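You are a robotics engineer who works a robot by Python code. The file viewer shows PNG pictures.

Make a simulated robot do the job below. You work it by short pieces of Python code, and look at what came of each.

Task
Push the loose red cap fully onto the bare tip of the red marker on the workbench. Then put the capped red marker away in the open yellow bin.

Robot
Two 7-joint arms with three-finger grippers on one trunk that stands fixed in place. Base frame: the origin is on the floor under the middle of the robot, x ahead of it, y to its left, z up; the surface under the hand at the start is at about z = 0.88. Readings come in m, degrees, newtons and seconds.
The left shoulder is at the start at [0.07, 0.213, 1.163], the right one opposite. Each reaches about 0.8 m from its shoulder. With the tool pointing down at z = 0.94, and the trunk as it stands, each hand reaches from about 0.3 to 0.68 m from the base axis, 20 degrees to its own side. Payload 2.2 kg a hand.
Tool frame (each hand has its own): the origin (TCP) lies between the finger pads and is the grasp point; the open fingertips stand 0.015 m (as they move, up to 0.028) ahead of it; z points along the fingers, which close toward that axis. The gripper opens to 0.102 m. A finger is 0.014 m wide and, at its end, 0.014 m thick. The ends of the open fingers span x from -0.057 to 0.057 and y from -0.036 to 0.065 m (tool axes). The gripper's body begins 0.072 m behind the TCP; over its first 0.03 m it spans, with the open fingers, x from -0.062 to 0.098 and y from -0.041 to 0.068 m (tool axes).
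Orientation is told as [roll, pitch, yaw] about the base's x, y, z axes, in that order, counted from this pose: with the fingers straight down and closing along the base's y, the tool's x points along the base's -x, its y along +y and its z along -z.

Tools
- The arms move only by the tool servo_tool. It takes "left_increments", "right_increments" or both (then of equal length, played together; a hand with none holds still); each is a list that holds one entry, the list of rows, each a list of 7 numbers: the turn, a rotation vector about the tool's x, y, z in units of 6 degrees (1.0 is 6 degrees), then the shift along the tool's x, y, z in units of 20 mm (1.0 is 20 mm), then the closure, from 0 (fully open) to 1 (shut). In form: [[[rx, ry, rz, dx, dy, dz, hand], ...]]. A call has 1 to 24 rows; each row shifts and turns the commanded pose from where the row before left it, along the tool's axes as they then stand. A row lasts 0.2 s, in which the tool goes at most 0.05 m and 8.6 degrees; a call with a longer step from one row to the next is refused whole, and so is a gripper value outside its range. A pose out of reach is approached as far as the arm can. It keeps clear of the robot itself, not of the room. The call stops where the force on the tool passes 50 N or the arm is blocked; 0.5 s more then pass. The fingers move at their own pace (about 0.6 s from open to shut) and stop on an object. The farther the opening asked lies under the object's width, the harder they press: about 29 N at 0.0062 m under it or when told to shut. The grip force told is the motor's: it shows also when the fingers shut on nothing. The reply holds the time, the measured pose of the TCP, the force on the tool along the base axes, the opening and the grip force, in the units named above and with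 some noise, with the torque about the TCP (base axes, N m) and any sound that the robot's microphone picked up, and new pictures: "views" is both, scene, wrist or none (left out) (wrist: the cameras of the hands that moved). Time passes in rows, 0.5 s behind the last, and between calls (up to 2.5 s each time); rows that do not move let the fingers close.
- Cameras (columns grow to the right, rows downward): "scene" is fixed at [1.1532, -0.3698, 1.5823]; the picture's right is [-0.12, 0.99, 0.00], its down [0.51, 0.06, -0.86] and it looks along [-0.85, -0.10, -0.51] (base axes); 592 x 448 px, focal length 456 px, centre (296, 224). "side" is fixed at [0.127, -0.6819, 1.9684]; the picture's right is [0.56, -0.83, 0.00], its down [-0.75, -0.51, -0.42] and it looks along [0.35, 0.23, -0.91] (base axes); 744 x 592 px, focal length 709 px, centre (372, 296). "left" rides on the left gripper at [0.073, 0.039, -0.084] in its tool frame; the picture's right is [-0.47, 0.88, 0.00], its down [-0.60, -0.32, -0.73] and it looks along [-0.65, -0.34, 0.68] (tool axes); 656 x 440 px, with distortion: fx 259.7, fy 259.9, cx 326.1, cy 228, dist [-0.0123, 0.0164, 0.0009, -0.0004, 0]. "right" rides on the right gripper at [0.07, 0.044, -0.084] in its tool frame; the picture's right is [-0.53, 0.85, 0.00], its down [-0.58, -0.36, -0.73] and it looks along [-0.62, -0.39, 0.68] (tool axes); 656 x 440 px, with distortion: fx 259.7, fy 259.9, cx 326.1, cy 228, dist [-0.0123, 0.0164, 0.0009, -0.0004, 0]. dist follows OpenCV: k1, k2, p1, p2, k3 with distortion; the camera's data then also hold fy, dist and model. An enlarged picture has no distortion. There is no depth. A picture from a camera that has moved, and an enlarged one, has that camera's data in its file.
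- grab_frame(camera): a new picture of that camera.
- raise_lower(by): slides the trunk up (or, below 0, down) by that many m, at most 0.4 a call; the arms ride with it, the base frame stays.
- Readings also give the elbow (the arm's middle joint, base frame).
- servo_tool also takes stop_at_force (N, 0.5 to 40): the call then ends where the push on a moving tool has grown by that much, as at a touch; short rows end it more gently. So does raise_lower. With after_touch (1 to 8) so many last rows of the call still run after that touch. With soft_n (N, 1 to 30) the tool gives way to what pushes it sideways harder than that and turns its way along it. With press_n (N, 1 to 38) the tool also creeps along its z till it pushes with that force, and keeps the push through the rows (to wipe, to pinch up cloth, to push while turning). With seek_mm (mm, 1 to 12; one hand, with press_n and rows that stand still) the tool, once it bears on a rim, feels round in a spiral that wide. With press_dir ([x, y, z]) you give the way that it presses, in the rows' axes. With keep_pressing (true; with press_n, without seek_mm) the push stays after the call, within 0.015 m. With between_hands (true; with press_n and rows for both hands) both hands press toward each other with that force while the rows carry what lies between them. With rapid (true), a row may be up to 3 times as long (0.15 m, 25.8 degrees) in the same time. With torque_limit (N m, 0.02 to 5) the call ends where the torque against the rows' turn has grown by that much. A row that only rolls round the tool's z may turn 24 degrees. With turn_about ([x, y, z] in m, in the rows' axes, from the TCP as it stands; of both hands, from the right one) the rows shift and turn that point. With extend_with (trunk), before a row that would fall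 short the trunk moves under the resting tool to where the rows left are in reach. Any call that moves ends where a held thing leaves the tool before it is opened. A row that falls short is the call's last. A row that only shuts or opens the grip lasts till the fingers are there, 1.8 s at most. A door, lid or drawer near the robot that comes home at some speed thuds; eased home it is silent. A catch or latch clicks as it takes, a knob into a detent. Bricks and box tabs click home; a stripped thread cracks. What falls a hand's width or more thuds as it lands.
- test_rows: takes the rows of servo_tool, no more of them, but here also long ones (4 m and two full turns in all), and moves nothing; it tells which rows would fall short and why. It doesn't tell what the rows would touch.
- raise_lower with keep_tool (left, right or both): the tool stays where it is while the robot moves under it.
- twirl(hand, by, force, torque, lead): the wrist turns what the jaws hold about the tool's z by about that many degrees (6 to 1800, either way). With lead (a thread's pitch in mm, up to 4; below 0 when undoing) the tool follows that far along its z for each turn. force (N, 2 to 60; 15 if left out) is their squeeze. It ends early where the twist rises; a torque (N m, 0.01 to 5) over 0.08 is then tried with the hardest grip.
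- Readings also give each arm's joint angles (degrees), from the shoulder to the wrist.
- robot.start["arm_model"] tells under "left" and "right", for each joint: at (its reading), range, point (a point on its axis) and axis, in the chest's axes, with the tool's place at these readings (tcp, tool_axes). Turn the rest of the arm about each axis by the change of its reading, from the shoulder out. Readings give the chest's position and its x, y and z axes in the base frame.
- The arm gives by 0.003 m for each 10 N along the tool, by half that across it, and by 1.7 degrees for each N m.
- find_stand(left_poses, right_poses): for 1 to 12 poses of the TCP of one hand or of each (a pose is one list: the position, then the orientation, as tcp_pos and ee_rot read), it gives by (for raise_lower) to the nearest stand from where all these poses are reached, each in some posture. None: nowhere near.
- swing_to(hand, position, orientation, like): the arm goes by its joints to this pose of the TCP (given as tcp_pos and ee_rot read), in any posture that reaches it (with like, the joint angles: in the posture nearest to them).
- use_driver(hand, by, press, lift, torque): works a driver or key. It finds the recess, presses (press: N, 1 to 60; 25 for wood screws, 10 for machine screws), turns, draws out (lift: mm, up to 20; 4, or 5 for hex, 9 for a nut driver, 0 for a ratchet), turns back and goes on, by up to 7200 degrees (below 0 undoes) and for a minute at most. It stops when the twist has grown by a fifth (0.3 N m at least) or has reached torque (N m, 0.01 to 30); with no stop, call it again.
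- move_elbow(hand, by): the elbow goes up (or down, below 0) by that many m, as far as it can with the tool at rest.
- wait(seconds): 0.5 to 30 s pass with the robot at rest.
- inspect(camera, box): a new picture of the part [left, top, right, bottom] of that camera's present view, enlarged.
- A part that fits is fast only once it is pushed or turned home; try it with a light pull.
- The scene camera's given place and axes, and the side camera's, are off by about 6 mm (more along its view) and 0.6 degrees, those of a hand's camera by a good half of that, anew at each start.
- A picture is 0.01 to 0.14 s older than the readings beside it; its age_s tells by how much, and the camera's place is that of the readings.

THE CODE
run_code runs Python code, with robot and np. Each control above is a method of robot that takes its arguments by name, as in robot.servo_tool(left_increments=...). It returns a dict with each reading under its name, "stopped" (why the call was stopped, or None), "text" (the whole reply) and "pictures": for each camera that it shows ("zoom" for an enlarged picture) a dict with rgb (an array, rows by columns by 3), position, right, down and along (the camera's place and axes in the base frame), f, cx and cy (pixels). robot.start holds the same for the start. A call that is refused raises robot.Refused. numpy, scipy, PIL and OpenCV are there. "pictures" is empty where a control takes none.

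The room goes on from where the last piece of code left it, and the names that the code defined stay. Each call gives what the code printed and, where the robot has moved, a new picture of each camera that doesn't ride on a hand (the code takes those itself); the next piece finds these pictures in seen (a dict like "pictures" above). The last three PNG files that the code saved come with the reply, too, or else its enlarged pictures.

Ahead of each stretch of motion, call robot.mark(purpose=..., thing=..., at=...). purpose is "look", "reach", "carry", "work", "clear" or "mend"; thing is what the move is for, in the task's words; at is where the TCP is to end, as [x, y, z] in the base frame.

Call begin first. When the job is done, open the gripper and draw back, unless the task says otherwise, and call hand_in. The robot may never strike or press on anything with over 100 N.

Request:
begin()

```text
The code runs in /workdir/runs/start0.
time: 0.0
left_tcp_pos: [0.4092, -0.0629, 1.2806]
left_ee_rot: [0.0, -0.1, 0.1]
left_contact_force: [-0.4, 0.0, -0.1]
left_ft_torque: [0.02, 0.0, 0.02]
left_finger_gap: 0.0997
left_grasp_force: 0.1
left_joint angles: [131.1, -5.8, -83.4, 51.3, 123.4, -115.2, 67.3]
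left_elbow: [0.2903, 0.1536, 1.3628]
right_tcp_pos: [0.3543, -0.412, 1.2299]
right_ee_rot: [-0.1, 0.0, 0.0]
right_contact_force: [-0.5, 0.6, -0.2]
right_ft_torque: [0.02, 0.0, 0.0]
right_finger_gap: 0.0998
right_grasp_force: 0.1
right_joint angles: [-0.5, 124.1, 23.3, 91.5, -53.3, 107.7, -165.2]
right_elbow: [0.0969, -0.457, 1.3404]
trunk travel left (down, up): [-0.701, 0.239]
chest position: [0.001, -0.0001, 1.1639]
chest axes: [[1.0, 0.0, 0.0], [0.0, 1.0, 0.0], [0.0, 0.0, 1.0]]
at 0 s; pictures: scene, side
```

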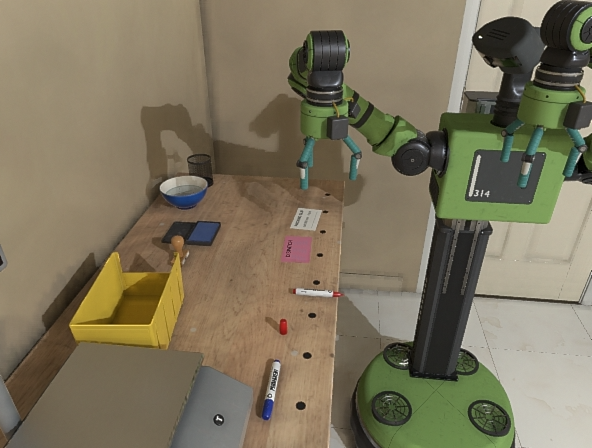

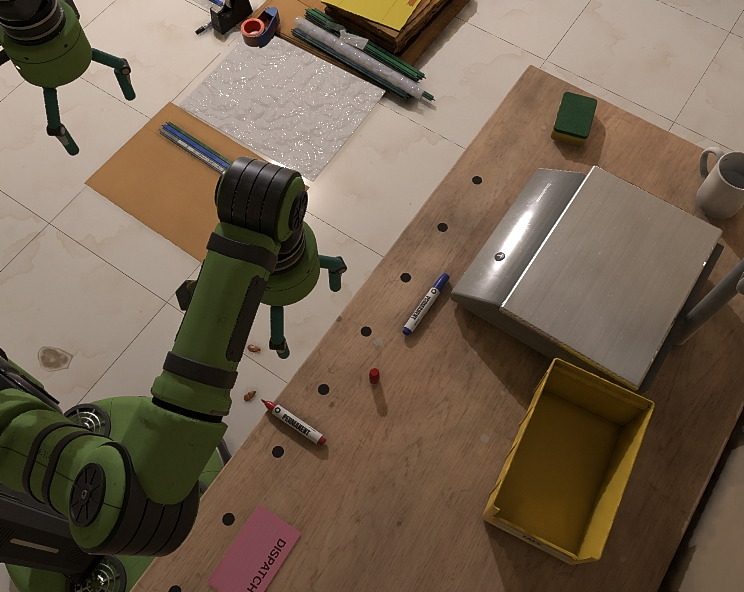

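```python
from PIL import Image
print(robot.start.keys())
print(robot.start['arm_model'])
for k,p in robot.start['pictures'].items():
    print(k,{a:b for a,b in p.items() if a!='rgb'})
z1=robot.inspect(camera='side',box=[250,350,400,470])
z2=robot.inspect(camera='scene',box=[265,275,355,345])
for z in (z1,z2):
    print(z['text']); print({a:b for a,b in z['pictures']['zoom'].items() if a!='rgb'}, z['pictures']['zoom']['rgb'].shape)
```

```text
dict_keys(['stopped', 'text', 'time', 'left_tcp_pos', 'left_ee_rot', 'left_contact_force', 'left_ft_torque', 'left_finger_gap', 'left_grasp_force', 'left_joint angles', 'left_elbow', 'right_tcp_pos', 'right_ee_rot', 'right_contact_force', 'right_ft_torque', 'right_finger_gap', 'right_grasp_force', 'right_joint angles', 'right_elbow', 'trunk travel left (down, up)', 'chest position', 'chest axes', 'pictures', 'arm_model'])
{'left': {'at': [131.12, -5.82, -83.37, 51.27, 123.37, -115.17, 67.28], 'range': [[-66.0, 170.0], [-23.0, 147.0], [-147.0, 147.0], [2.0, 144.0], [-164.0, 164.0], [-115.0, 115.0], [-172.0, 172.0]], 'point': [[0.07, 0.1462, 0.0], [0.07, 0.2133, 0.0], [0.1378, 0.2041, 0.0592], [0.2917, 0.1543, 0.1979], [0.3424, 0.0955, 0.2501], [0.4088, -0.0625, 0.3307], [0.4088, -0.0625, 0.2757]], 'axis': [[0.0, -1.0, 0.0], [-0.6577, 0.0, 0.7533], [-0.7494, 0.1014, -0.6543], [0.6445, -0.1148, -0.756], [-0.3505, 0.8344, -0.4255], [-0.922, -0.3871, 0.0003], [0.0002, 0.0003, 1.0]], 'slides': [False, False, False, False, False, False, False], 'tcp': [0.4087, -0.0626, 0.1172], 'tool_axes': [[-1.0, -0.001, 0.0002], [-0.001, 1.0, -0.0003], [-0.0002, -0.0003, -1.0]]}, 'right': {'at': [-0.49, 124.12, 23.29, 91.52, -53.31, 107.7, -165.21], 'range': [[-66.0, 170.0], [-23.0, 147.0], [-147.0, 147.0], [2.0, 144.0], [-164.0, 164.0], [-115.0, 115.0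], [-172.0, 172.0]], 'point': [[0.07, -0.1462, 0.0], [0.07, -0.2133, 0.0], [0.0704, -0.2882, 0.0507], [0.0979, -0.4566, 0.1783], [0.1808, -0.4585, 0.2218], [0.3551, -0.4124, 0.2794], [0.3552, -0.4124, 0.2244]], 'axis': [[0.0, -1.0, 0.0], [-1.0, 0.0, 0.0086], [0.0048, -0.8279, 0.5609], [-0.3888, 0.5152, 0.7638], [0.9209, 0.2436, 0.3044], [-0.2558, 0.9667, 0.0001], [0.0003, 0.0002, -1.0]], 'slides': [False, False, False, False, False, False, False], 'tcp': [0.3552, -0.4124, 0.0659], 'tool_axes': [[-1.0, -0.0005, -0.0003], [-0.0005, 1.0, 0.0002], [0.0003, 0.0002, -1.0]]}}
scene {'position': array([ 1.1532, -0.3698,  1.5823]), 'right': array([-0.1217,  0.9926,  0.    ]), 'down': array([ 0.5054,  0.062 , -0.8607]), 'along': array([-0.8543, -0.1047, -0.5092]), 'f': 456.5, 'cx': 296.0, 'cy': 224.0, 'age_s': 0.025}
right {'position': array([ 0.2845, -0.3672,  1.3141]), 'right': array([5.344e-01, 8.453e-01, 8.000e-04]), 'down': array([ 0.5764, -0.365 ,  0.7311]), 'along': array([ 0.6183, -0.3902, -0.6823]), 'f': 259.7, 'cx': 326.1, 'cy': 228.0, 'fy': 259.9, 'dist': array([-0.0123,  0.0164,  0.0009, -0.0004,  0.    ]), 'model': 'radial', 'age_s': 0.036}
left {'position': array([ 0.3363, -0.0241,  1.3653]), 'right': array([ 4.634e-01,  8.861e-01, -7.000e-04]), 'down': array([ 0.6051, -0.3159,  0.7308]), 'along': array([ 0.6474, -0.3391, -0.6826]), 'f': 259.7, 'cx': 326.1, 'cy': 228.0, 'fy': 259.9, 'dist': array([-0.0123,  0.0164,  0.0009, -0.0004,  0.    ]), 'model': 'radial', 'age_s': 0.036}
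side {'position': array([ 0.127 , -0.6819,  1.9684]), 'right': array([ 0.5565, -0.8308,  0.    ]), 'down': array([-0.7539, -0.505 , -0.4203]), 'along': array([ 0.3492,  0.2339, -0.9074]), 'f': 709.1, 'cx': 372.0, 'cy': 296.0, 'age_s': 0.035}
4.93 times; it has an f, cx and cy of its own
{'position': array([ 0.127 , -0.6819,  1.9684]), 'right': array([ 0.5565, -0.8308,  0.    ]), 'down': array([-0.7539, -0.505 , -0.4203]), 'along': array([ 0.3492,  0.2339, -0.9074]), 'f': 3498.4, 'cx': 603.9, 'cy': -266.4, 'age_s': 0.035} (592, 744, 3)
6.40 times; it has an f, cx and cy of its own
{'position': array([ 1.1532, -0.3698,  1.5823]), 'right': array([-0.1217,  0.9926,  0.    ]), 'down': array([ 0.5054,  0.062 , -0.8607]), 'along': array([-0.8543, -0.1047, -0.5092]), 'f': 2921.9, 'cx': 206.4, 'cy': -326.4, 'age_s': 0.025} (448, 592, 3)
at 0 s; pictures: 002_zoom.png, 003_zoom.png
```

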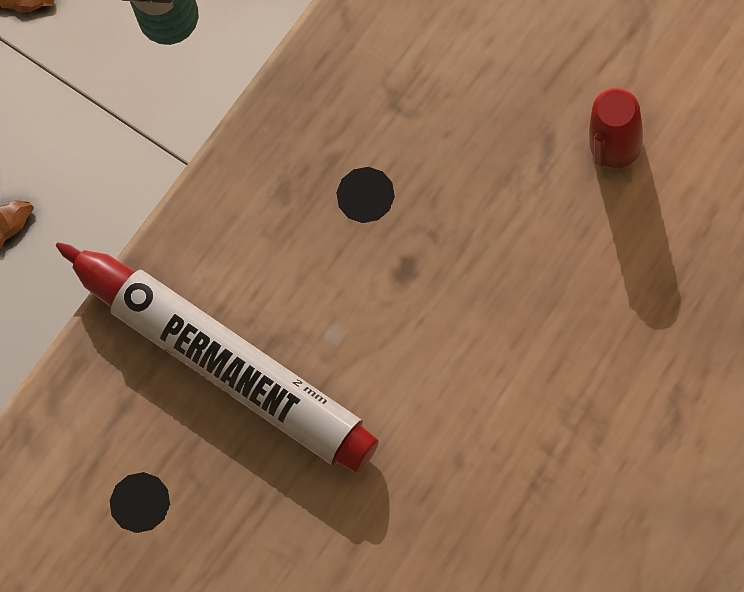

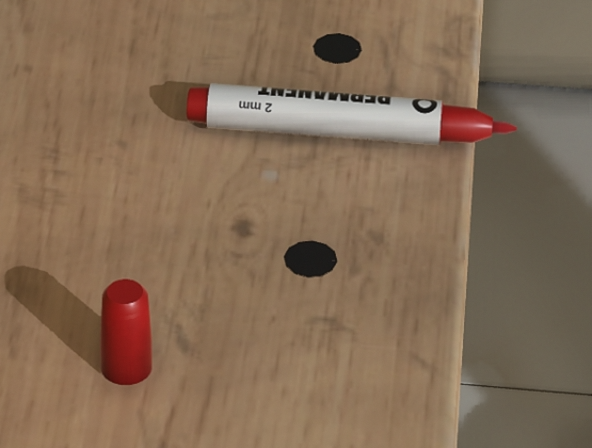

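```python
import cv2
from scipy.spatial.transform import Rotation as Rot
np.set_printoptions(precision=4,suppress=True)
def ray(p,u,v):
    if p.get('dist') is not None and 'fy' in p:
        K=np.array([[p['f'],0,p['cx']],[0,p['fy'],p['cy']],[0,0,1]])
        x,y=cv2.undistortPoints(np.array([[[u,v]]],float),K,np.array(p['dist']))[0,0]
    else:
        x,y=(u-p['cx'])/p['f'],(v-p['cy'])/p['f']
    d=np.array(p['right'])*x+np.array(p['down'])*y+np.array(p['along'])
    return np.array(p['position']),d/np.linalg.norm(d)
def tri(*rs):
    A=np.zeros((3,3));b=np.zeros(3)
    for o,d in rs:
        M=np.eye(3)-np.outer(d,d);A+=M;b+=M@o
    x=np.linalg.solve(A,b)
    return x,[round(float(np.linalg.norm(np.cross(x-o,d))),4) for o,d in rs]
def onz(r,z):
    o,d=r;return o+d*(z-o[2])/d[2]
def proj(p,X):
    d=np.array(X)-p['position'];c=np.array([d@p['right'],d@p['down'],d@p['along']])
    x,y=c[0]/c[2],c[1]/c[2]
    if p.get('dist') is not None and 'fy' in p:
        k1,k2,p1,p2,k3=p['dist'];r2=x*x+y*y;s=1+k1*r2+k2*r2*r2
        x,y=x*s+2*p1*x*y+p2*(r2+2*x*x),y*s+p1*(r2+2*y*y)+2*p2*x*y
        return np.array([p['cx']+p['f']*x,p['cy']+p['fy']*y])
    return np.array([p['cx']+p['f']*x,p['cy']+p['f']*y])
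a=z1['pictures']['zoom'];b=z2['pictures']['zoom']
for n,pa,pb in [('tip',(57,245),(517,128)),('tail',(369,455),(187,104)),('captop',(617,106),(125,291)),('hole1',(365.5,194.5),(310,258.5)),('hole2',(140,502),(337,48)),('shoulder',(127,289),(441,123))]:
    print(n,tri(ray(a,*pa),ray(b,*pb)))
Image.fromarray(robot.start['pictures']['right']['rgb']).save('r.png')
Image.fromarray(robot.start['pictures']['left']['rgb']).save('l.png')
```

```text
tip (array([ 0.2971, -0.358 ,  0.8845]), [0.0005, 0.0005])
tail (array([ 0.2978, -0.4808,  0.8844]), [0.0012, 0.0012])
captop (array([ 0.4285, -0.4855,  0.9095]), [0.0005, 0.0005])
hole1 (array([ 0.3677, -0.4284,  0.8758]), [0.0007, 0.0007])
hole2 (array([ 0.2471, -0.4284,  0.8767]), [0.0011, 0.0011])
shoulder (array([ 0.298 , -0.3858,  0.8849]), [0.0009, 0.0009])
at 0 s; pictures: r.png, l.png
```

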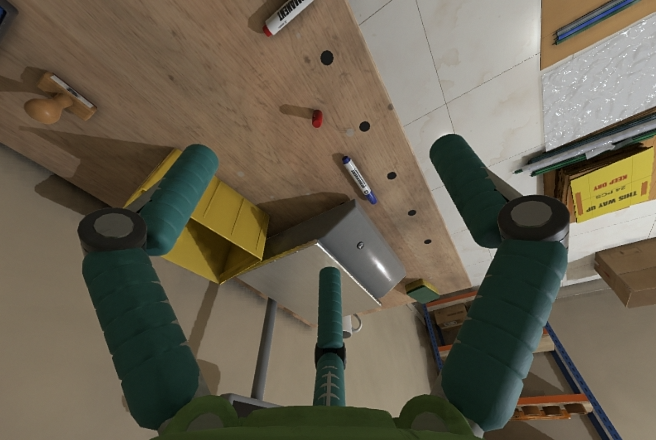

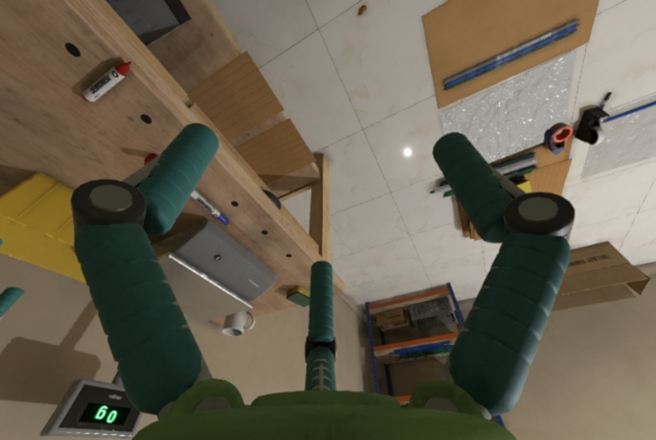

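```python
def zoom(cam,box,name=None):
    z=robot.inspect(camera=cam,box=[int(v) for v in box])['pictures']['zoom']
    if name: Image.fromarray(z['rgb']).save(name)
    return z
zb1=zoom('side',[450,340,710,580],'a.png')
zb2=zoom('scene',[50,235,210,365],'b.png')
zr=zoom('right',[240,0,400,145],'c.png')
```

```text
at 0 s; pictures: a.png, b.png, c.png
```

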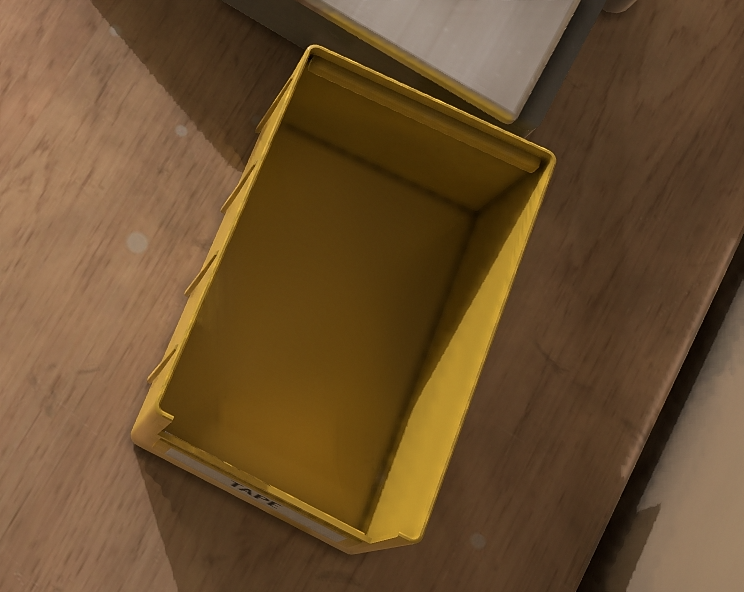

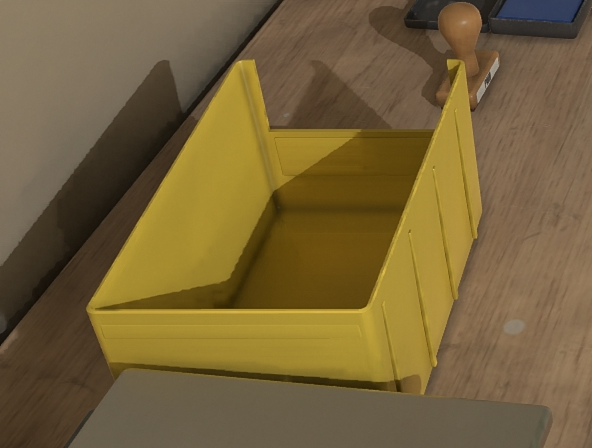

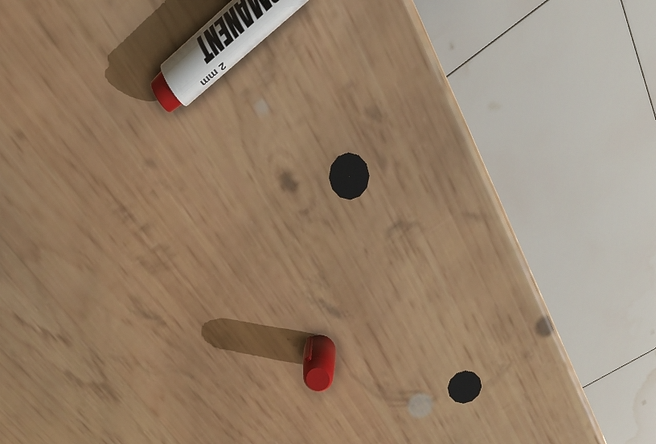

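```python
for n,pa,pb in [('back top near',(311,45),(371,311)),('back top far',(555,154),(89,309)),('front top near',(159,413),(464,61)),('front top far',(420,541),(239,61)),('lip far',(368,538),(269,130)),('floor front far',(364,528),(276,208))]:
    print(n,tri(ray(zb1,*pa),ray(zb2,*pb)))
print('hole1',onz(ray(zr,349,175.5),0.876),'captop',onz(ray(zr,318,378.5),0.9095),'tail',onz(ray(zr,160,96),0.8845))
zl=zoom('left',[50,30,190,170],'a.png')
zc1=zoom('side',[354,358,394,394],'b.png')
zc2=zoom('scene',[268,314,298,338],'c.png')
```

```text
back top near (array([ 0.5657, -0.7076,  0.9979]), [0.0001, 0.0001])
back top far (array([ 0.5841, -0.8547,  0.9996]), [0.0007, 0.0007])
front top near (array([ 0.3336, -0.7379,  0.9989]), [0.0004, 0.0004])
front top far (array([ 0.3531, -0.8833,  0.9999]), [0.001, 0.001])
lip far (array([ 0.3524, -0.8721,  0.9441]), [0.0029, 0.0029])
floor front far (array([ 0.3669, -0.875 ,  0.8884]), [0.0001, 0.0001])
hole1 [ 0.3752 -0.4227  0.876 ] captop [ 0.4367 -0.4806  0.9095] tail [ 0.3039 -0.4756  0.8845]
at 0 s; pictures: a.png, b.png, c.png
```

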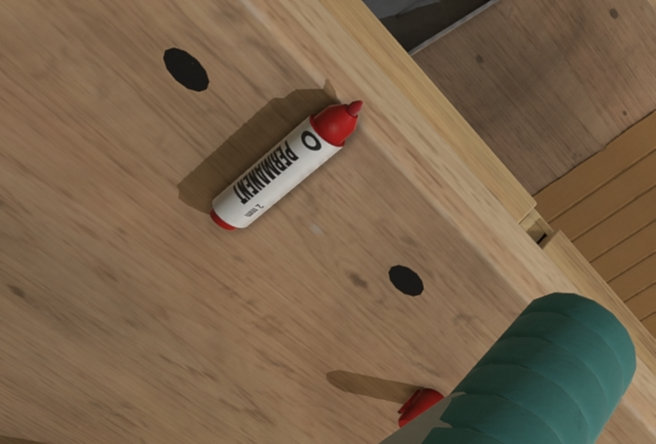

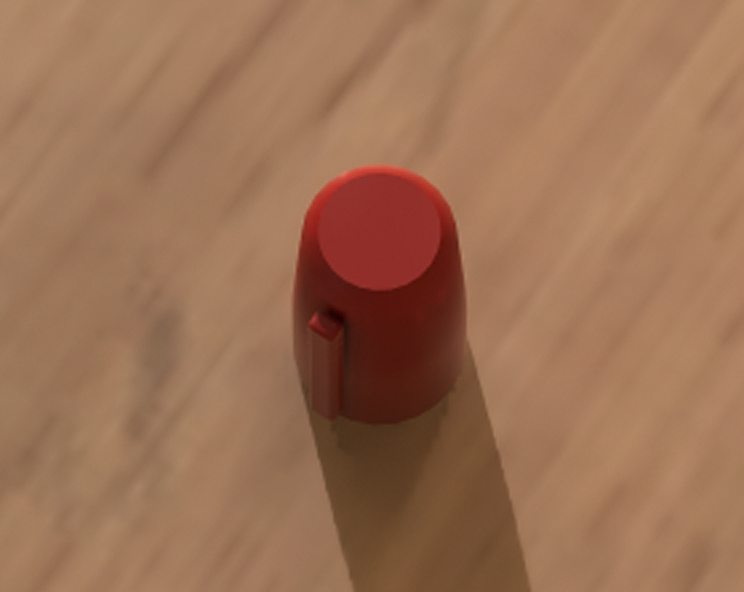

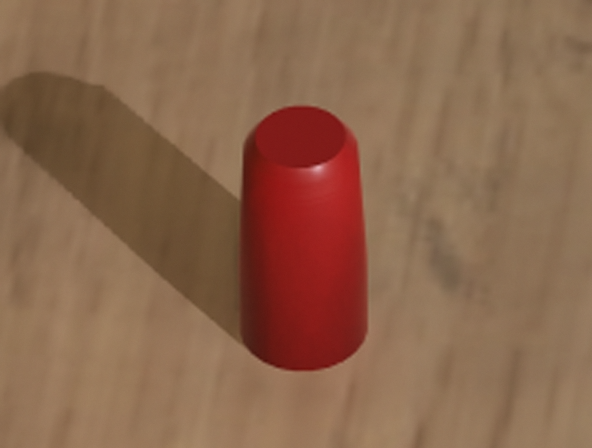

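```python
from scipy.spatial.transform import Slerp
from scipy.optimize import least_squares
R0=np.diag([-1.,1,-1])
def RR(rpy): return Rot.from_euler('xyz',rpy,degrees=True).as_matrix()@R0
def rpy(R): return Rot.from_matrix(R@R0.T).as_euler('xyz',degrees=True)
def Rax(ax,deg): 
    ax=np.array(ax,float);return Rot.from_rotvec(ax/np.linalg.norm(ax)*np.radians(deg)).as_matrix()
last=robot.start
def pose(h,r=None):
    r=r or last
    return np.array(r[h+'_tcp_pos'],float),RR(r[h+'_ee_rot'])
def rows_from(poses,grips):
    out=[]
    for (p0,Ra),(p1,Rb),g in zip(poses[:-1],poses[1:],grips):
        rv=Rot.from_matrix(Ra.T@Rb).as_rotvec(degrees=True)/6
        d=Ra.T@(p1-p0)/0.02
        out.append([float(v) for v in (*rv,*d,g)])
    return out
AM=robot.start['arm_model']
def fk(h,q,chest=(0,0,1.1635)):
    m=AM[h];R=np.eye(3);t=np.zeros(3);pts=[]
    for i in range(7):
        p=np.array(m['point'][i]);pts.append(R@p+t+chest)
        Ri=Rax(m['axis'][i],q[i]-m['at'][i])
        t=t+R@(p-Ri@p);R=R@Ri
    return R@np.array(m['tcp'])+t+chest,R@np.array(m['tool_axes']).T,pts
def ik(h,p,R,q0,w=0.002):
    lo,hi=np.array(AM[h]['range']).T
    def f(q):
        P,Q,_=fk(h,q)
        return np.r_[(P-p)*100,Rot.from_matrix(Q@R.T).as_rotvec()*30,(q-q0)*w]
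    s=least_squares(f,np.clip(q0,lo+.01,hi-.01),bounds=(lo,hi))
    return s.x,np.linalg.norm(s.fun[:6])
print(last['right_tcp_pos'],last['right_joint angles'])
print('left direct', robot.find_stand(left_poses=[[0.30,-0.41,0.905,0,0,30]])['text'])
print('left cap', robot.find_stand(left_poses=[[0.432,-0.483,0.905,0,0,30]])['text'])
P=lambda *a:np.array(a,float)
seqR=[pose('right'),(P(.305,-.41,.905),RR([0,0,-30])),(P(.33,-.37,1.03),RR([0,0,-90])),(P(.42,-.162,1.07),RR([0,0,-210])),(P(.43,-.48,1.0),RR([0,0,-210])),(P(.43,-.48,.905),RR([0,0,-210])),(P(.43,-.45,1.0),RR([0,0,-210])),(P(.42,-.27,1.05),Rax([1,0,0],90)@RR([0,0,-210]))]
t=robot.test_rows(right_increments=[rows_from(seqR,[0.5]*9)]);print(t)
seqL=[pose('left'),(P(.42,-.06,1.05),RR([-90,0,0]))]
t=robot.test_rows(left_increments=[rows_from(seqL,[0.5]*9)]);print(t)
```

```text
[0.3543, -0.412, 1.2299] [-0.5, 124.1, 23.3, 91.5, -53.3, 107.7, -165.2]
left direct by: None
left cap by: None
{'stopped': None, 'text': 'every row is in reach', 'every row is in reach': '', 'pictures': {}}
{'stopped': None, 'text': 'every row is in reach', 'every row is in reach': '', 'pictures': {}}
at 0 s; pictures: scene, side
```

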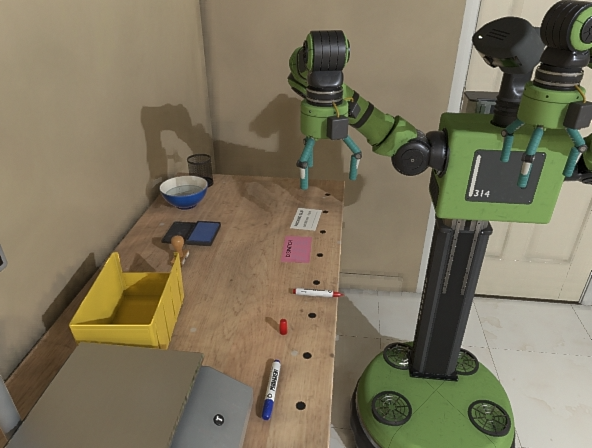

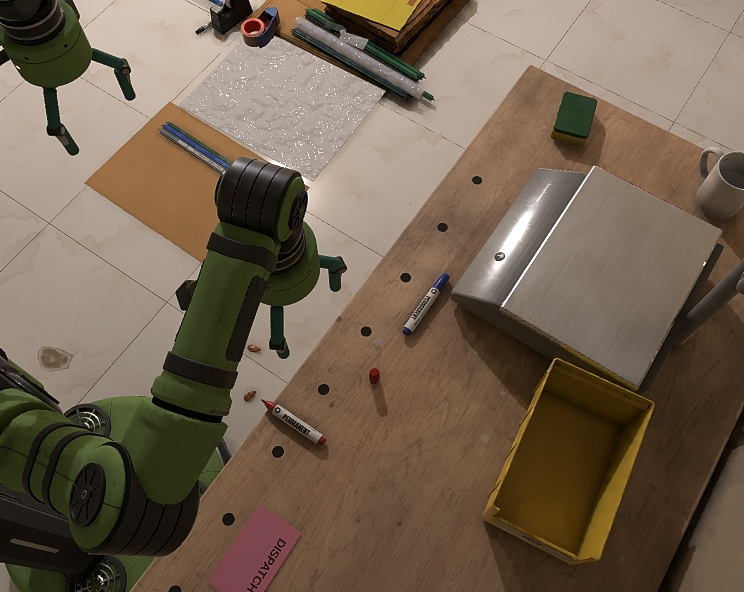

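```python
grip={'left':0.0,'right':0.0}
def ease(s): return 0.5*s+0.5*(3*s*s-2*s**3) if False else (3*s*s-2*s**3)
def bez(pts,s):
    pts=[np.array(p,float) for p in pts]
    while len(pts)>1: pts=[(1-s)*a+s*b for a,b in zip(pts[:-1],pts[1:])]
    return pts[0]
def path(p0,Ra,p1,Rb,n,via=(),rv=None,rwin=(0,1),lin=False):
    if rv is None: rv=Rot.from_matrix(Rb@Ra.T).as_rotvec()
    rv=np.array(rv,float)
    res=Rot.from_matrix(Rb@(Rot.from_rotvec(rv).as_matrix()@Ra).T).as_rotvec()
    out=[]
    for i in range(n+1):
        t=i/n; s=t if lin else ease(t)
        u=np.clip((t-rwin[0])/(rwin[1]-rwin[0]),0,1); u=u if lin else 0.5*u+0.5*ease(u)
        out.append((bez([p0,*via,p1],s),Rot.from_rotvec(res*u).as_matrix()@Rot.from_rotvec(rv*u).as_matrix()@Ra))
    return out
def gl(h,g,n):
    if g is None: g=grip[h]
    return list(np.linspace(grip[h],g,n+1)[1:])
def show(r=None,hs=('left','right')):
    r=r or last
    print('t',r['time'],'stopped',r['stopped'],'chest',r.get('chest position'))
    for h in hs:
        print(h,r[h+'_tcp_pos'],r[h+'_ee_rot'],'F',r[h+'_contact_force'],'T',r[h+'_ft_torque'],'gap',r[h+'_finger_gap'],r[h+'_grasp_force'],'q',r[h+'_joint angles'],'el',r[h+'_elbow'])
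    for k in r:
        if k not in robot.start and k not in('pictures',): print(k,':',r[k])
def run(L=None,R=None,**kw):
    global last
    if L is not None: kw['left_increments']=[L]
    if R is not None: kw['right_increments']=[R]
    last=robot.servo_tool(**kw)
    if L is not None: grip['left']=L[-1][6]
    if R is not None: grip['right']=R[-1][6]
    show();return last
def mk(h,p,R,n,g=None,**kw):
    p0,Ra=pose(h)
    return rows_from(path(p0,Ra,np.array(p,float),R,n,**kw),gl(h,g,n))
robot.mark(purpose='reach',thing='red marker',at=[0.307,-0.409,0.906])
run(R=mk('right',[0.307,-0.409,0.975],RR([0,0,-30]),11,g=0.4))
w1=robot.grab_frame(camera='right');print(w1['text']);w1=w1['pictures']['right']
Image.fromarray(w1['rgb']).save('a.png')
r1=last
```

```text
t 2.7 stopped None chest [0.0007, 0.0003, 1.1622]
left [0.4091, -0.063, 1.2806] [0.0, -0.1, 0.1] F [-0.4, -0.7, 0.0] T [0.01, 0.01, -0.02] gap 0.0997 0.1 q [131.2, -5.9, -83.4, 51.0, 123.4, -115.3, 67.2] el [0.2918, 0.1533, 1.359]
right [0.3086, -0.4082, 0.9752] [0.0, -0.1, -29.9] F [0.3, -0.9, -0.9] T [0.01, 0.04, 0.01] gap 0.0586 0.1 q [28.1, 109.4, -33.8, 127.7, -78.9, 76.4, -123.9] el [0.0496, -0.5035, 1.2507]
right joints allow a turn about the tool's z of : [320.0, -50.0]
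taken
at 3 s; pictures: scene, side, a.png
```

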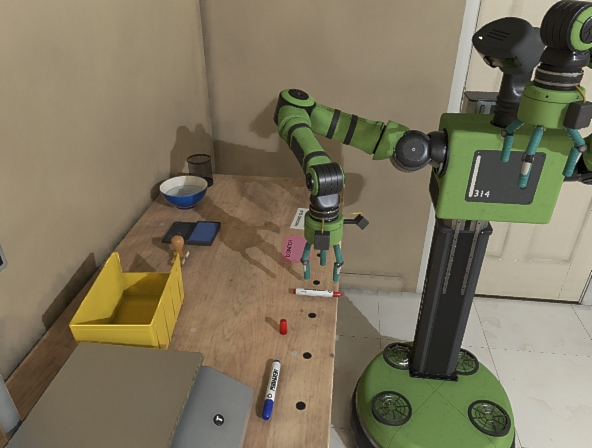

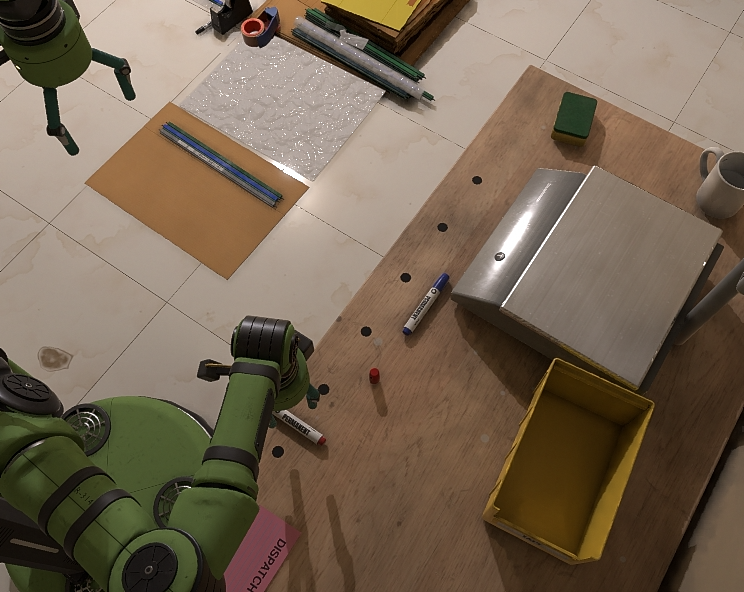

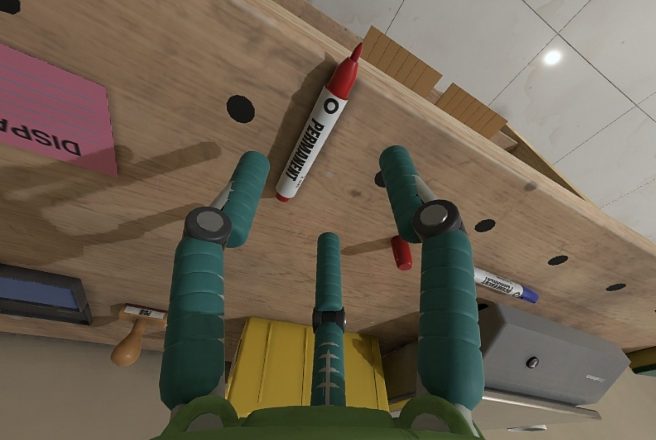

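```python
zw1=zoom('right',[210,25,450,215],'a.png')
zs1=zoom('scene',[280,225,370,305],'b.png')
def hole_px(p,X,rad=None):
    uv=proj(p,X);H,W=p['rgb'].shape[:2]
    if not(8<uv[0]<W-8 and 8<uv[1]<H-8):return None
    g=p['rgb'][...,0].astype(np.float32)
    g=cv2.resize(g,None,fx=4,fy=4,interpolation=cv2.INTER_CUBIC)
    r=int(4*(rad or (p['f']*0.035/((X-p['position'])@p['along']))))
    u,v=(uv*4).astype(int);u0,v0=max(u-r,0),max(v-r,0)
    s=g[v0:v+r,u0:u+r];th=(np.percentile(s,1)+np.median(s))/2
    n,lab,st,c=cv2.connectedComponentsWithStats((s<th).astype(np.uint8))
    best=None
    for i in range(1,n):
        x,y,w,h,A=st[i]
        if x==0 or y==0 or x+w==s.shape[1] or y+h==s.shape[0] or A<100: continue
        if best is None or A>best[0]:best=(A,(c[i]+[u0,v0]+0.5)/4)
    return None if best is None else best[1]
holes=[P(0.3677+0.1206*i,-0.4284,0.876) for i in range(-2,5)]
SP=robot.start['pictures']
obs=[]
for nm,cam,p in [('scene','scene',SP['scene']),('side','side',SP['side']),('r0','right',SP['right']),('l0','left',SP['left']),('r1','right',w1)]:
    for i,X in enumerate(holes):
        uv=hole_px(p,X+(P(.006,.005,0) if cam in('left','right') else 0))
        if uv is not None:
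            print(nm,i,uv,onz(ray(p,*uv),0.876)-X);obs.append((nm,cam,p,'h%d'%i,uv))
```

```text
scene 0 [319.9673 255.1125] [-0.001  -0.0016  0.    ]
scene 1 [316.4903 282.5717] [-0.     -0.0009  0.    ]
scene 2 [312.2193 315.4583] [ 0.0007 -0.0005  0.    ]
scene 3 [307.2037 355.6122] [0.0013 0.0003 0.    ]
scene 4 [300.7887 405.8461] [0.002  0.0009 0.    ]
side 0 [228.5192 519.3305] [-0.0004  0.0018 -0.    ]
side 1 [277.9808 451.8938] [-0.0003  0.0011 -0.    ]
side 2 [323.6425 389.538 ] [-0.0004  0.0006 -0.    ]
side 3 [366.1865 331.5515] [-0.0003 -0.0001  0.    ]
side 4 [405.7125 277.6583] [-0.0004 -0.0007 -0.    ]
side 5 [442.5926 227.382 ] [-0.0006 -0.0014 -0.    ]
side 6 [477.1161 180.3092] [-0.0007 -0.002  -0.    ]
r0 2 [326.9748  57.9143] [0.0078 0.0057 0.    ]
r0 3 [364.7175 126.5351] [0.0099 0.0064 0.    ]
r0 4 [391.7952 175.7802] [0.0125 0.0071 0.    ]
r0 5 [412.0544 212.8895] [ 0.0156  0.0076 -0.    ]
r0 6 [427.758  241.7305] [0.0188 0.0081 0.    ]
l0 1 [72.8011 49.8662] [ 0.0028 -0.0019  0.    ]
l0 2 [146.1559 118.9741] [ 0.004  -0.0015  0.    ]
l0 4 [234.8444 203.8968] [ 0.0066 -0.001   0.    ]
l0 5 [264.7299 232.5471] [ 0.0075 -0.0005  0.    ]
l0 6 [288.8826 255.612 ] [0.0082 0.0001 0.    ]
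r1 1 [240.6799 109.1813] [0.0044 0.0009 0.    ]
r1 3 [485.1094 225.7293] [0.0149 0.0014 0.    ]
r1 4 [558.0316 260.3876] [0.0224 0.0016 0.    ]
r1 5 [616.0802 287.305 ] [0.0315 0.002  0.    ]
at 3 s; pictures: a.png, b.png
```

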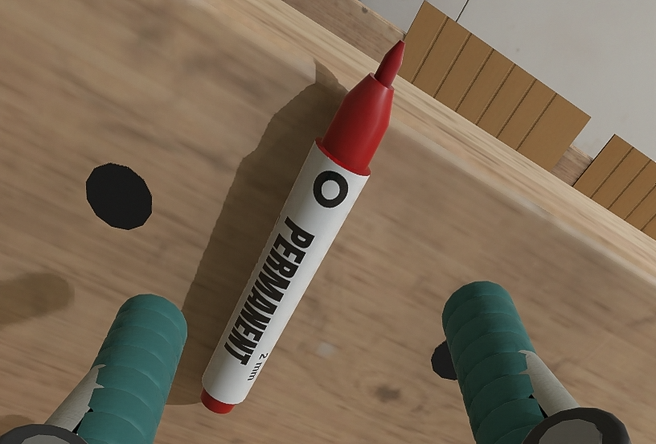

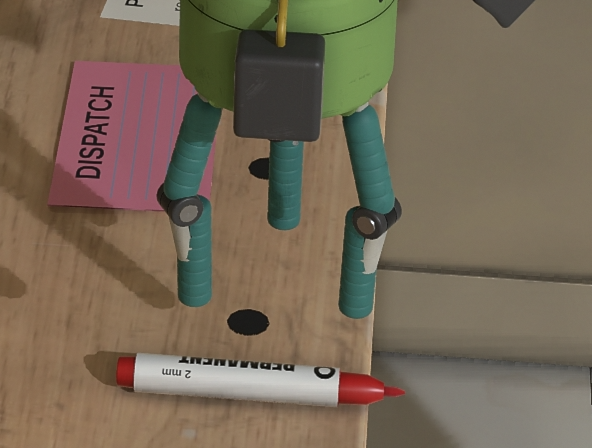

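```python
def corr(p,c):
    q=dict(p);M=np.array([p['right'],p['down'],p['along']]).T
    q['position']=np.array(p['position'])+M@c[:3]
    M2=M@Rot.from_rotvec(c[3:]).as_matrix()
    q['right'],q['down'],q['along']=M2.T
    return q
man=[('side',a,'tip',(57,245)),('scene',b,'tip',(517,128)),('right',zw1,'tip',(403,41)),('left',zl,'tip',(360,102.5)),
('side',zc1,'cap',(379.5,231)),('scene',zc2,'cap',(300.5,137)),('right',zr,'cap',(318,378.5)),
('side',a,'tail',(369,455)),('scene',b,'tail',(187,104))]
def fing(r,h,k,z):
    p,R=pose(h,r);d=(r[h+'_finger_gap']+0.014)/2;an=np.radians(k)
    return p+R@P(d*np.cos(an),d*np.sin(an),z)
fobs=[('scene',zs1,r1,'right',90,(284,221)),('scene',zs1,r1,'right',210,(195,298)),('scene',zs1,r1,'right',330,(355.5,310)),
('right',zw1,r1,'right',90,(155,320)),('right',zw1,r1,'right',330,(478,310))]
for cam,p,r,h,k,uv in fobs: print(proj(p,fing(r,h,k,0.026)),uv)
cams=['scene','side','right','left']
def unpack(x):
    C={c:x[6*i:6*i+6] for i,c in enumerate(cams)}
    x0,y0,dx,dy,zb,zt=x[24:30]
    pts={'h%d'%i:P(x0+dx*(i-2),y0+dy*(i-2),zb) for i in range(7)}
    pts['tip']=P(x[30],x[31],zb+0.0083);pts['tail']=P(x[32],x[33],zb+0.0083);pts['cap']=x[34:37]
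    return C,pts,zb,zt
def res(x):
    C,pts,zb,zt=unpack(x);o=[]
    def e(p,X,uv,sl):
        oo,d=ray(p,*uv);L=np.linalg.norm(X-oo)
        return np.cross(X-oo,d)/np.hypot(sl,L*0.0008)
    for nm,cam,p,k,uv in obs:o+=list(e(corr(p,C[cam]),pts[k],uv,0.0005))
    for cam,p,k,uv in man:o+=list(e(corr(p,C[cam]),pts[k],uv,0.0005))
    for cam,p,r,h,k,uv in fobs:o+=list(e(corr(p,C[cam]),fing(r,h,k,zt),uv,0.0007))
    for c in cams:
        s=1 if c in('scene','side') else 0.55
        o+=list(C[c][:3]/(P(.004,.004,.007)*s))+list(C[c][3:]/np.radians(0.4*s))
    o.append((zt-0.026)/0.002)
    return np.array(o)
x0=np.r_[np.zeros(24),.3677,-.4284,.12,0,.876,.026,.297,-.358,.298,-.48,.4285,-.4855,.9095]
s=least_squares(res,x0,x_scale=0.003)
C,pts,zb,zt=unpack(s.x);sd=np.sqrt(np.diag(np.linalg.inv(s.jac.T@s.jac)))
print(C,pts,zb,zt,np.sqrt(np.mean(s.fun**2)),sd[24:],sep='\n')
pz=corr(zw1,C['right'])
for uv in [(315.5,140),(371,174),(202,383),(244,401),(322,141),(367,168),(368,74),(393,90),(375,74),(392,85)]:print(uv,onz(ray(pz,*uv),zb+0.0083))
```

```text
[366.3132 309.3501] (284, 221)
[210.7627 297.7821] (195, 298)
[297.096 225.152] (355.5, 310)
[471.2658 299.2286] (155, 320)
[164.3001 309.4262] (478, 310)
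{'scene': array([ 0.0219, -0.0263, -0.0239, -0.0238, -0.0199,  0.0168]), 'side': array([ 0.002 , -0.001 ,  0.0402, -0.0069, -0.0005, -0.0177]), 'right': array([-0.0028, -0.0062,  0.0329,  0.0228, -0.0023, -0.0096]), 'left': array([-0.0082, -0.007 ,  0.026 ,  0.0134, -0.005 , -0.0007])}
{'h0': array([ 0.1376, -0.435 ,  0.8636]), 'h1': array([ 0.2547, -0.4338,  0.8636]), 'h2': array([ 0.3717, -0.4325,  0.8636]), 'h3': array([ 0.4888, -0.4312,  0.8636]), 'h4': array([ 0.6059, -0.4299,  0.8636]), 'h5': array([ 0.7229, -0.4286,  0.8636]), 'h6': array([ 0.84  , -0.4273,  0.8636]), 'tip': array([ 0.3025, -0.3663,  0.8719]), 'tail': array([ 0.3004, -0.4849,  0.8719]), 'cap': array([ 0.432 , -0.4856,  0.9055])}
0.8635732857854514
0.010831259923377344
10.573045690581582
[0.0006 0.0006 0.0004 0.0003 0.0017 0.0015 0.0006 0.0006 0.0011 0.001
 0.0009 0.0008 0.0019]
(315.5, 140) [ 0.2964 -0.3956  0.8719]
(371, 174) [ 0.3123 -0.3959  0.8719]
(202, 383) [ 0.2978 -0.4779  0.8719]
(244, 401) [ 0.313  -0.4783  0.8719]
(322, 141) [ 0.2979 -0.3951  0.8719]
(367, 168) [ 0.3107 -0.3952  0.8719]
(368, 74) [ 0.3004 -0.378   0.8719]
(393, 90) [ 0.3071 -0.3779  0.8719]
(375, 74) [ 0.3018 -0.3772  0.8719]
(392, 85) [ 0.3063 -0.3772  0.8719]
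at 3 s; pictures: none, as the robot has not moved
```

```python
fobs=[('scene',zs1,r1,'right',330,(284,221)),('scene',zs1,r1,'right',210,(195,298)),('scene',zs1,r1,'right',90,(355.5,310)),
('right',zw1,r1,'right',330,(155,320)),('right',zw1,r1,'right',90,(478,310))]
s=least_squares(res,x0,x_scale=0.003)
C,pts,zb,zt=unpack(s.x);sd=np.sqrt(np.diag(np.linalg.inv(s.jac.T@s.jac)))
print(C,pts,zb,zt,np.sqrt(np.mean(s.fun**2)),sd[24:],sep='\n')
pz=corr(zw1,C['right'])
for uv in [(315.5,140),(371,174),(202,383),(244,401),(322,141),(367,168),(368,74),(393,90),(375,74),(392,85)]:print(uv,onz(ray(pz,*uv),zb+0.0083))
def circ(img,p,c,ax,r,col=(255,255,0)):
    ax=np.array(ax,float);ax/=np.linalg.norm(ax);u=np.cross(ax,[.3,.5,.81]);u/=np.linalg.norm(u);v=np.cross(ax,u)
    q=np.array([proj(p,c+r*(np.cos(t)*u+np.sin(t)*v))-0.5 for t in np.linspace(0,6.283,50)])
    cv2.polylines(img,[(q*16).astype(np.int32)],True,col,1,cv2.LINE_AA,4)
for nm,cam,z in(('a.png','right',zw1),('b.png','scene',zs1)):
    im=z['rgb'].copy();pz=corr(z,C[cam])
    for k in(90,210,330):circ(im,pz,fing(r1,'right',k,zt),[0,0,1],0.007)
    Image.fromarray(im).save(nm)
```

```text
{'scene': array([ 0.0018, -0.0002,  0.0028,  0.0001,  0.0033, -0.0012]), 'side': array([ 0.0002, -0.0015,  0.0014,  0.0054, -0.0026, -0.0066]), 'right': array([ 0.001 , -0.0015,  0.0014,  0.0024, -0.0063, -0.0034]), 'left': array([ 0.001 , -0.0006, -0.0004,  0.0001,  0.0017,  0.0011])}
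{'h0': array([ 0.1311, -0.4239,  0.8809]), 'h1': array([ 0.2514, -0.4235,  0.8809]), 'h2': array([ 0.3718, -0.4231,  0.8809]), 'h3': array([ 0.4922, -0.4227,  0.8809]), 'h4': array([ 0.6125, -0.4223,  0.8809]), 'h5': array([ 0.7329, -0.422 ,  0.8809]), 'h6': array([ 0.8533, -0.4216,  0.8809]), 'tip': array([ 0.3012, -0.3538,  0.8892]), 'tail': array([ 0.3023, -0.4755,  0.8892]), 'cap': array([ 0.4321, -0.4799,  0.9141])}
0.8809167956256818
0.02447007944846638
0.3517342152530454
[0.0006 0.0006 0.0004 0.0003 0.0016 0.0015 0.0006 0.0006 0.0011 0.001
 0.0009 0.0008 0.0019]
(315.5, 140) [ 0.2931 -0.3817  0.8892]
(371, 174) [ 0.3099 -0.3822  0.8892]
(202, 383) [ 0.2942 -0.4697  0.8892]
(244, 401) [ 0.3104 -0.4703  0.8892]
(322, 141) [ 0.2947 -0.3812  0.8892]
(367, 168) [ 0.3082 -0.3814  0.8892]
(368, 74) [ 0.2974 -0.3631  0.8892]
(393, 90) [ 0.3045 -0.3631  0.8892]
(375, 74) [ 0.2989 -0.3623  0.8892]
(392, 85) [ 0.3037 -0.3623  0.8892]
at 3 s; pictures: a.png, b.png
```

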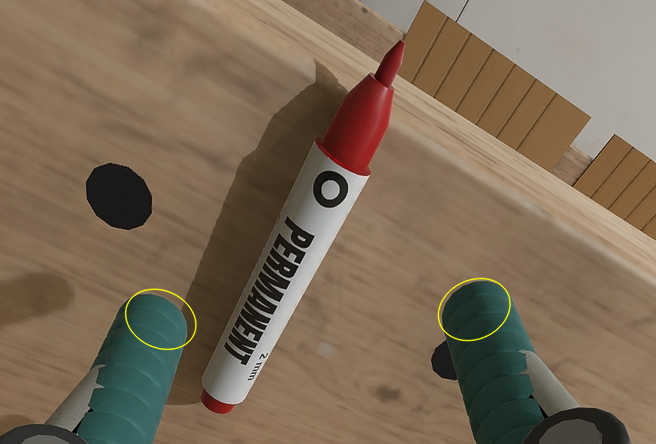

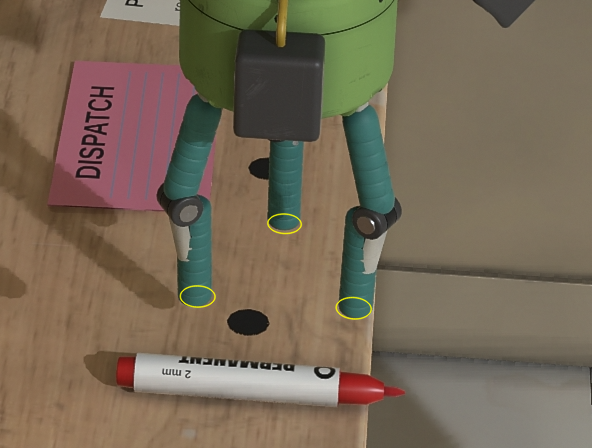

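```python
robot.mark(purpose='reach',thing='red marker',at=[0.3067,-0.4065,0.911])
rows=mk('right',[0.3067,-0.4065,0.9112],RR([0,0,-29.5]),6,g=0.52)
run(R=rows)
if last['stopped'] is None and abs(last['right_contact_force'][2])<4 and abs(last['right_tcp_pos'][2]-0.9112)<0.002:
    run(R=[[0,0,0,0,0,0,g] for g in(0.62,0.70,0.76,0.84)])
print(last['text'])
zw2=zoom('right',[170,20,490,300],'a.png')
zs2=zoom('scene',[280,255,360,315],'b.png')
r2=last
```

```text
t 4.6 stopped None chest [0.0008, 0.0003, 1.1622]
left [0.4093, -0.0629, 1.2806] [0.0, -0.1, 0.1] F [-0.7, 0.1, -0.1] T [-0.03, 0.03, -0.05] gap 0.0997 0.1 q [131.2, -5.9, -83.4, 51.0, 123.4, -115.3, 67.2] el [0.2918, 0.1533, 1.359]
right [0.3076, -0.4066, 0.9103] [0.0, 0.0, -29.9] F [0.5, -0.7, -0.1] T [-0.01, 0.01, 0.0] gap 0.0456 0.0 q [23.2, 104.8, -40.8, 127.6, -89.1, 68.5, -120.8] el [0.0673, -0.5108, 1.2231]
right joints allow a turn about the tool's z of : [290.0, -50.0]
t 6.6 stopped None chest [0.0008, 0.0003, 1.1622]
left [0.4092, -0.063, 1.2806] [0.0, -0.1, 0.1] F [-0.3, 1.0, 0.0] T [0.0, -0.01, -0.01] gap 0.0997 0.0 q [131.2, -5.9, -83.4, 51.0, 123.4, -115.3, 67.2] el [0.2918, 0.1533, 1.359]
right [0.3075, -0.4065, 0.9102] [0.0, 0.0, -29.9] F [-0.1, -0.2, 0.0] T [0.03, -0.02, 0.01] gap 0.0227 26.2 q [23.1, 104.8, -40.8, 127.6, -89.1, 68.5, -120.7] el [0.0673, -0.5108, 1.2231]
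left_mean force : [0.29, -0.3, -0.07]
right_mean force : [-0.15, 0.07, 0.03]
right joints allow a turn about the tool's z of : [290.0, -50.0]
time: 6.6
left_tcp_pos: [0.4092, -0.063, 1.2806]
left_ee_rot: [0.0, -0.1, 0.1]
left_contact_force: [-0.3, 1.0, 0.0]
left_mean force: [0.29, -0.3, -0.07]
left_ft_torque: [0.0, -0.01, -0.01]
left_finger_gap: 0.0997
left_grasp_force: 0.0
left_joint angles: [131.2, -5.9, -83.4, 51.0, 123.4, -115.3, 67.2]
left_elbow: [0.2918, 0.1533, 1.359]
right_tcp_pos: [0.3075, -0.4065, 0.9102]
right_ee_rot: [0.0, 0.0, -29.9]
right_contact_force: [-0.1, -0.2, 0.0]
right_mean force: [-0.15, 0.07, 0.03]
right_ft_torque: [0.03, -0.02, 0.01]
right_finger_gap: 0.0227
right_grasp_force: 26.2
right_joint angles: [23.1, 104.8, -40.8, 127.6, -89.1, 68.5, -120.7]
right_elbow: [0.0673, -0.5108, 1.2231]
right joints allow a turn about the tool's z of: [290.0, -50.0]
trunk travel left (down, up): [-0.701, 0.239]
chest position: [0.0008, 0.0003, 1.1622]
chest axes: [[1.0, 0.0, 0.0], [0.0, 1.0, 0.0], [0.0, 0.0, 1.0]]
at 7 s; pictures: scene, side, a.png, b.png
```

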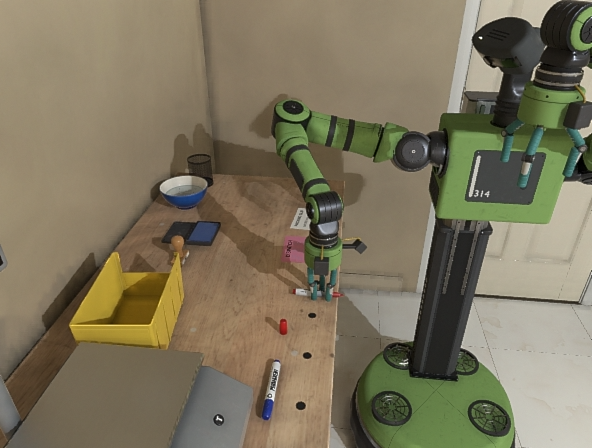

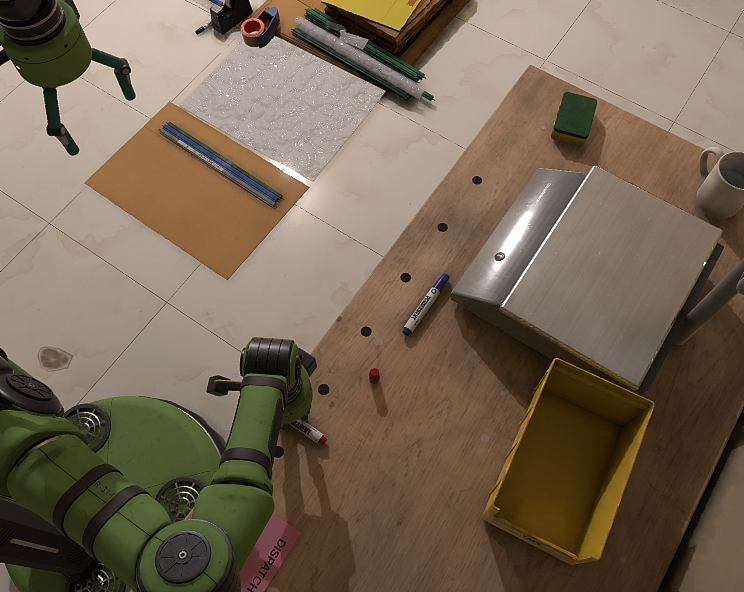

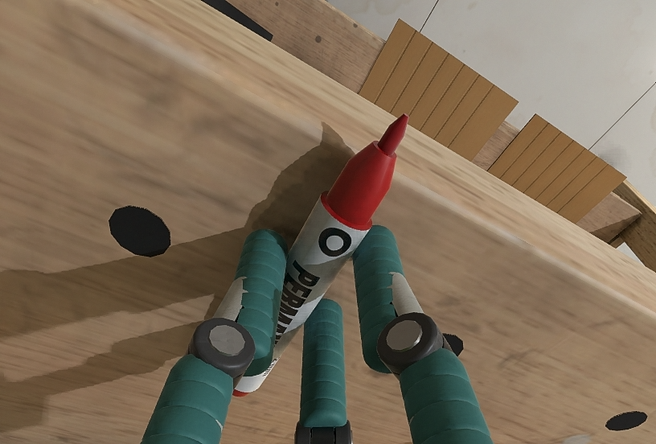

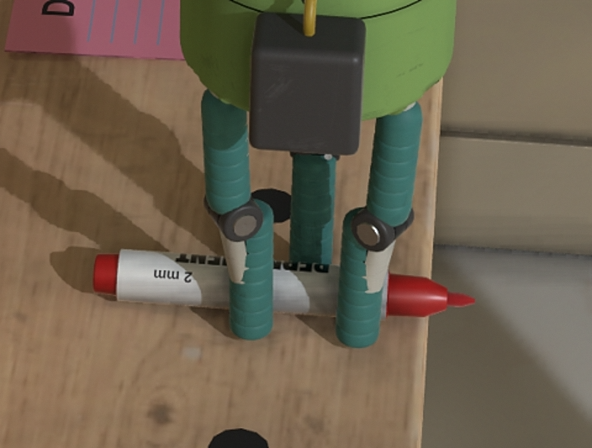

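```python
n=24
p0,Ra=pose('right')
ps=path(p0,Ra,P(.415,-.175,1.071),RR([0,0,-210]),n,via=[p0+P(0,0,.13),P(.35,-.34,1.071)],rv=[0,0,-np.pi])
inc=np.r_[0,3,np.full(20,8.5),5,2];inc=np.cumsum(np.r_[0,inc]);print(inc[-1])
ss=[0.25*i/n*(2-i/n)+0.75*ease(i/n) for i in range(n+1)]
ps=[(bez([p0,p0+P(0,0,.13),P(.35,-.34,1.071),P(.415,-.175,1.071)],s_),Rax([0,0,-1],d)@Ra) for s_,d in zip(ss,inc)]
Rr=rows_from(ps,[0.88]*n)
RL=RR([-90,0,0])
Lr=mk('left',[.42,-.058,1.05],RL,n,g=0.57)
t=robot.test_rows(left_increments=[Lr],right_increments=[Rr]);print(t['text'])
if 'every row is in reach' in t['text']:
    robot.mark(purpose='carry',thing='red marker',at=[.415,-.175,1.071])
    run(L=Lr,R=Rr)
    r3=last
    zl3=zoom('left',[220,40,430,260],'a.png')
    zr3=zoom('right',[170,20,490,340],'b.png')
    u,v=proj(SP['scene'],P(.42,-.13,1.05))
    zs3=zoom('scene',[u-60,v-45,u+60,v+45],'c.png')
```

```text
180.0
every row is in reach
t 12.0 stopped None chest [-0.0005, -0.001, 1.1627]
left [0.4185, -0.0579, 1.0491] [-90.0, 0.1, 0.2] F [-0.1, -0.7, 0.0] T [-0.06, 0.02, -0.04] gap 0.0414 0.1 q [47.8, 39.3, -59.6, 112.4, 130.1, -30.6, 23.8] el [0.2662, 0.3855, 1.0045]
right [0.4116, -0.175, 1.0705] [-0.4, 0.0, 150.6] F [0.6, 0.1, -0.3] T [0.03, 0.01, -0.02] gap 0.0227 26.2 q [-40.5, 139.4, 52.2, 114.0, -57.3, 75.7, 86.3] el [0.243, -0.3949, 1.3387]
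left joints allow a turn about the tool's z of : [210.0, -170.0]
right joints allow a turn about the tool's z of : [90.0, -260.0]
at 12 s; pictures: scene, side, a.png, b.png, c.png
```

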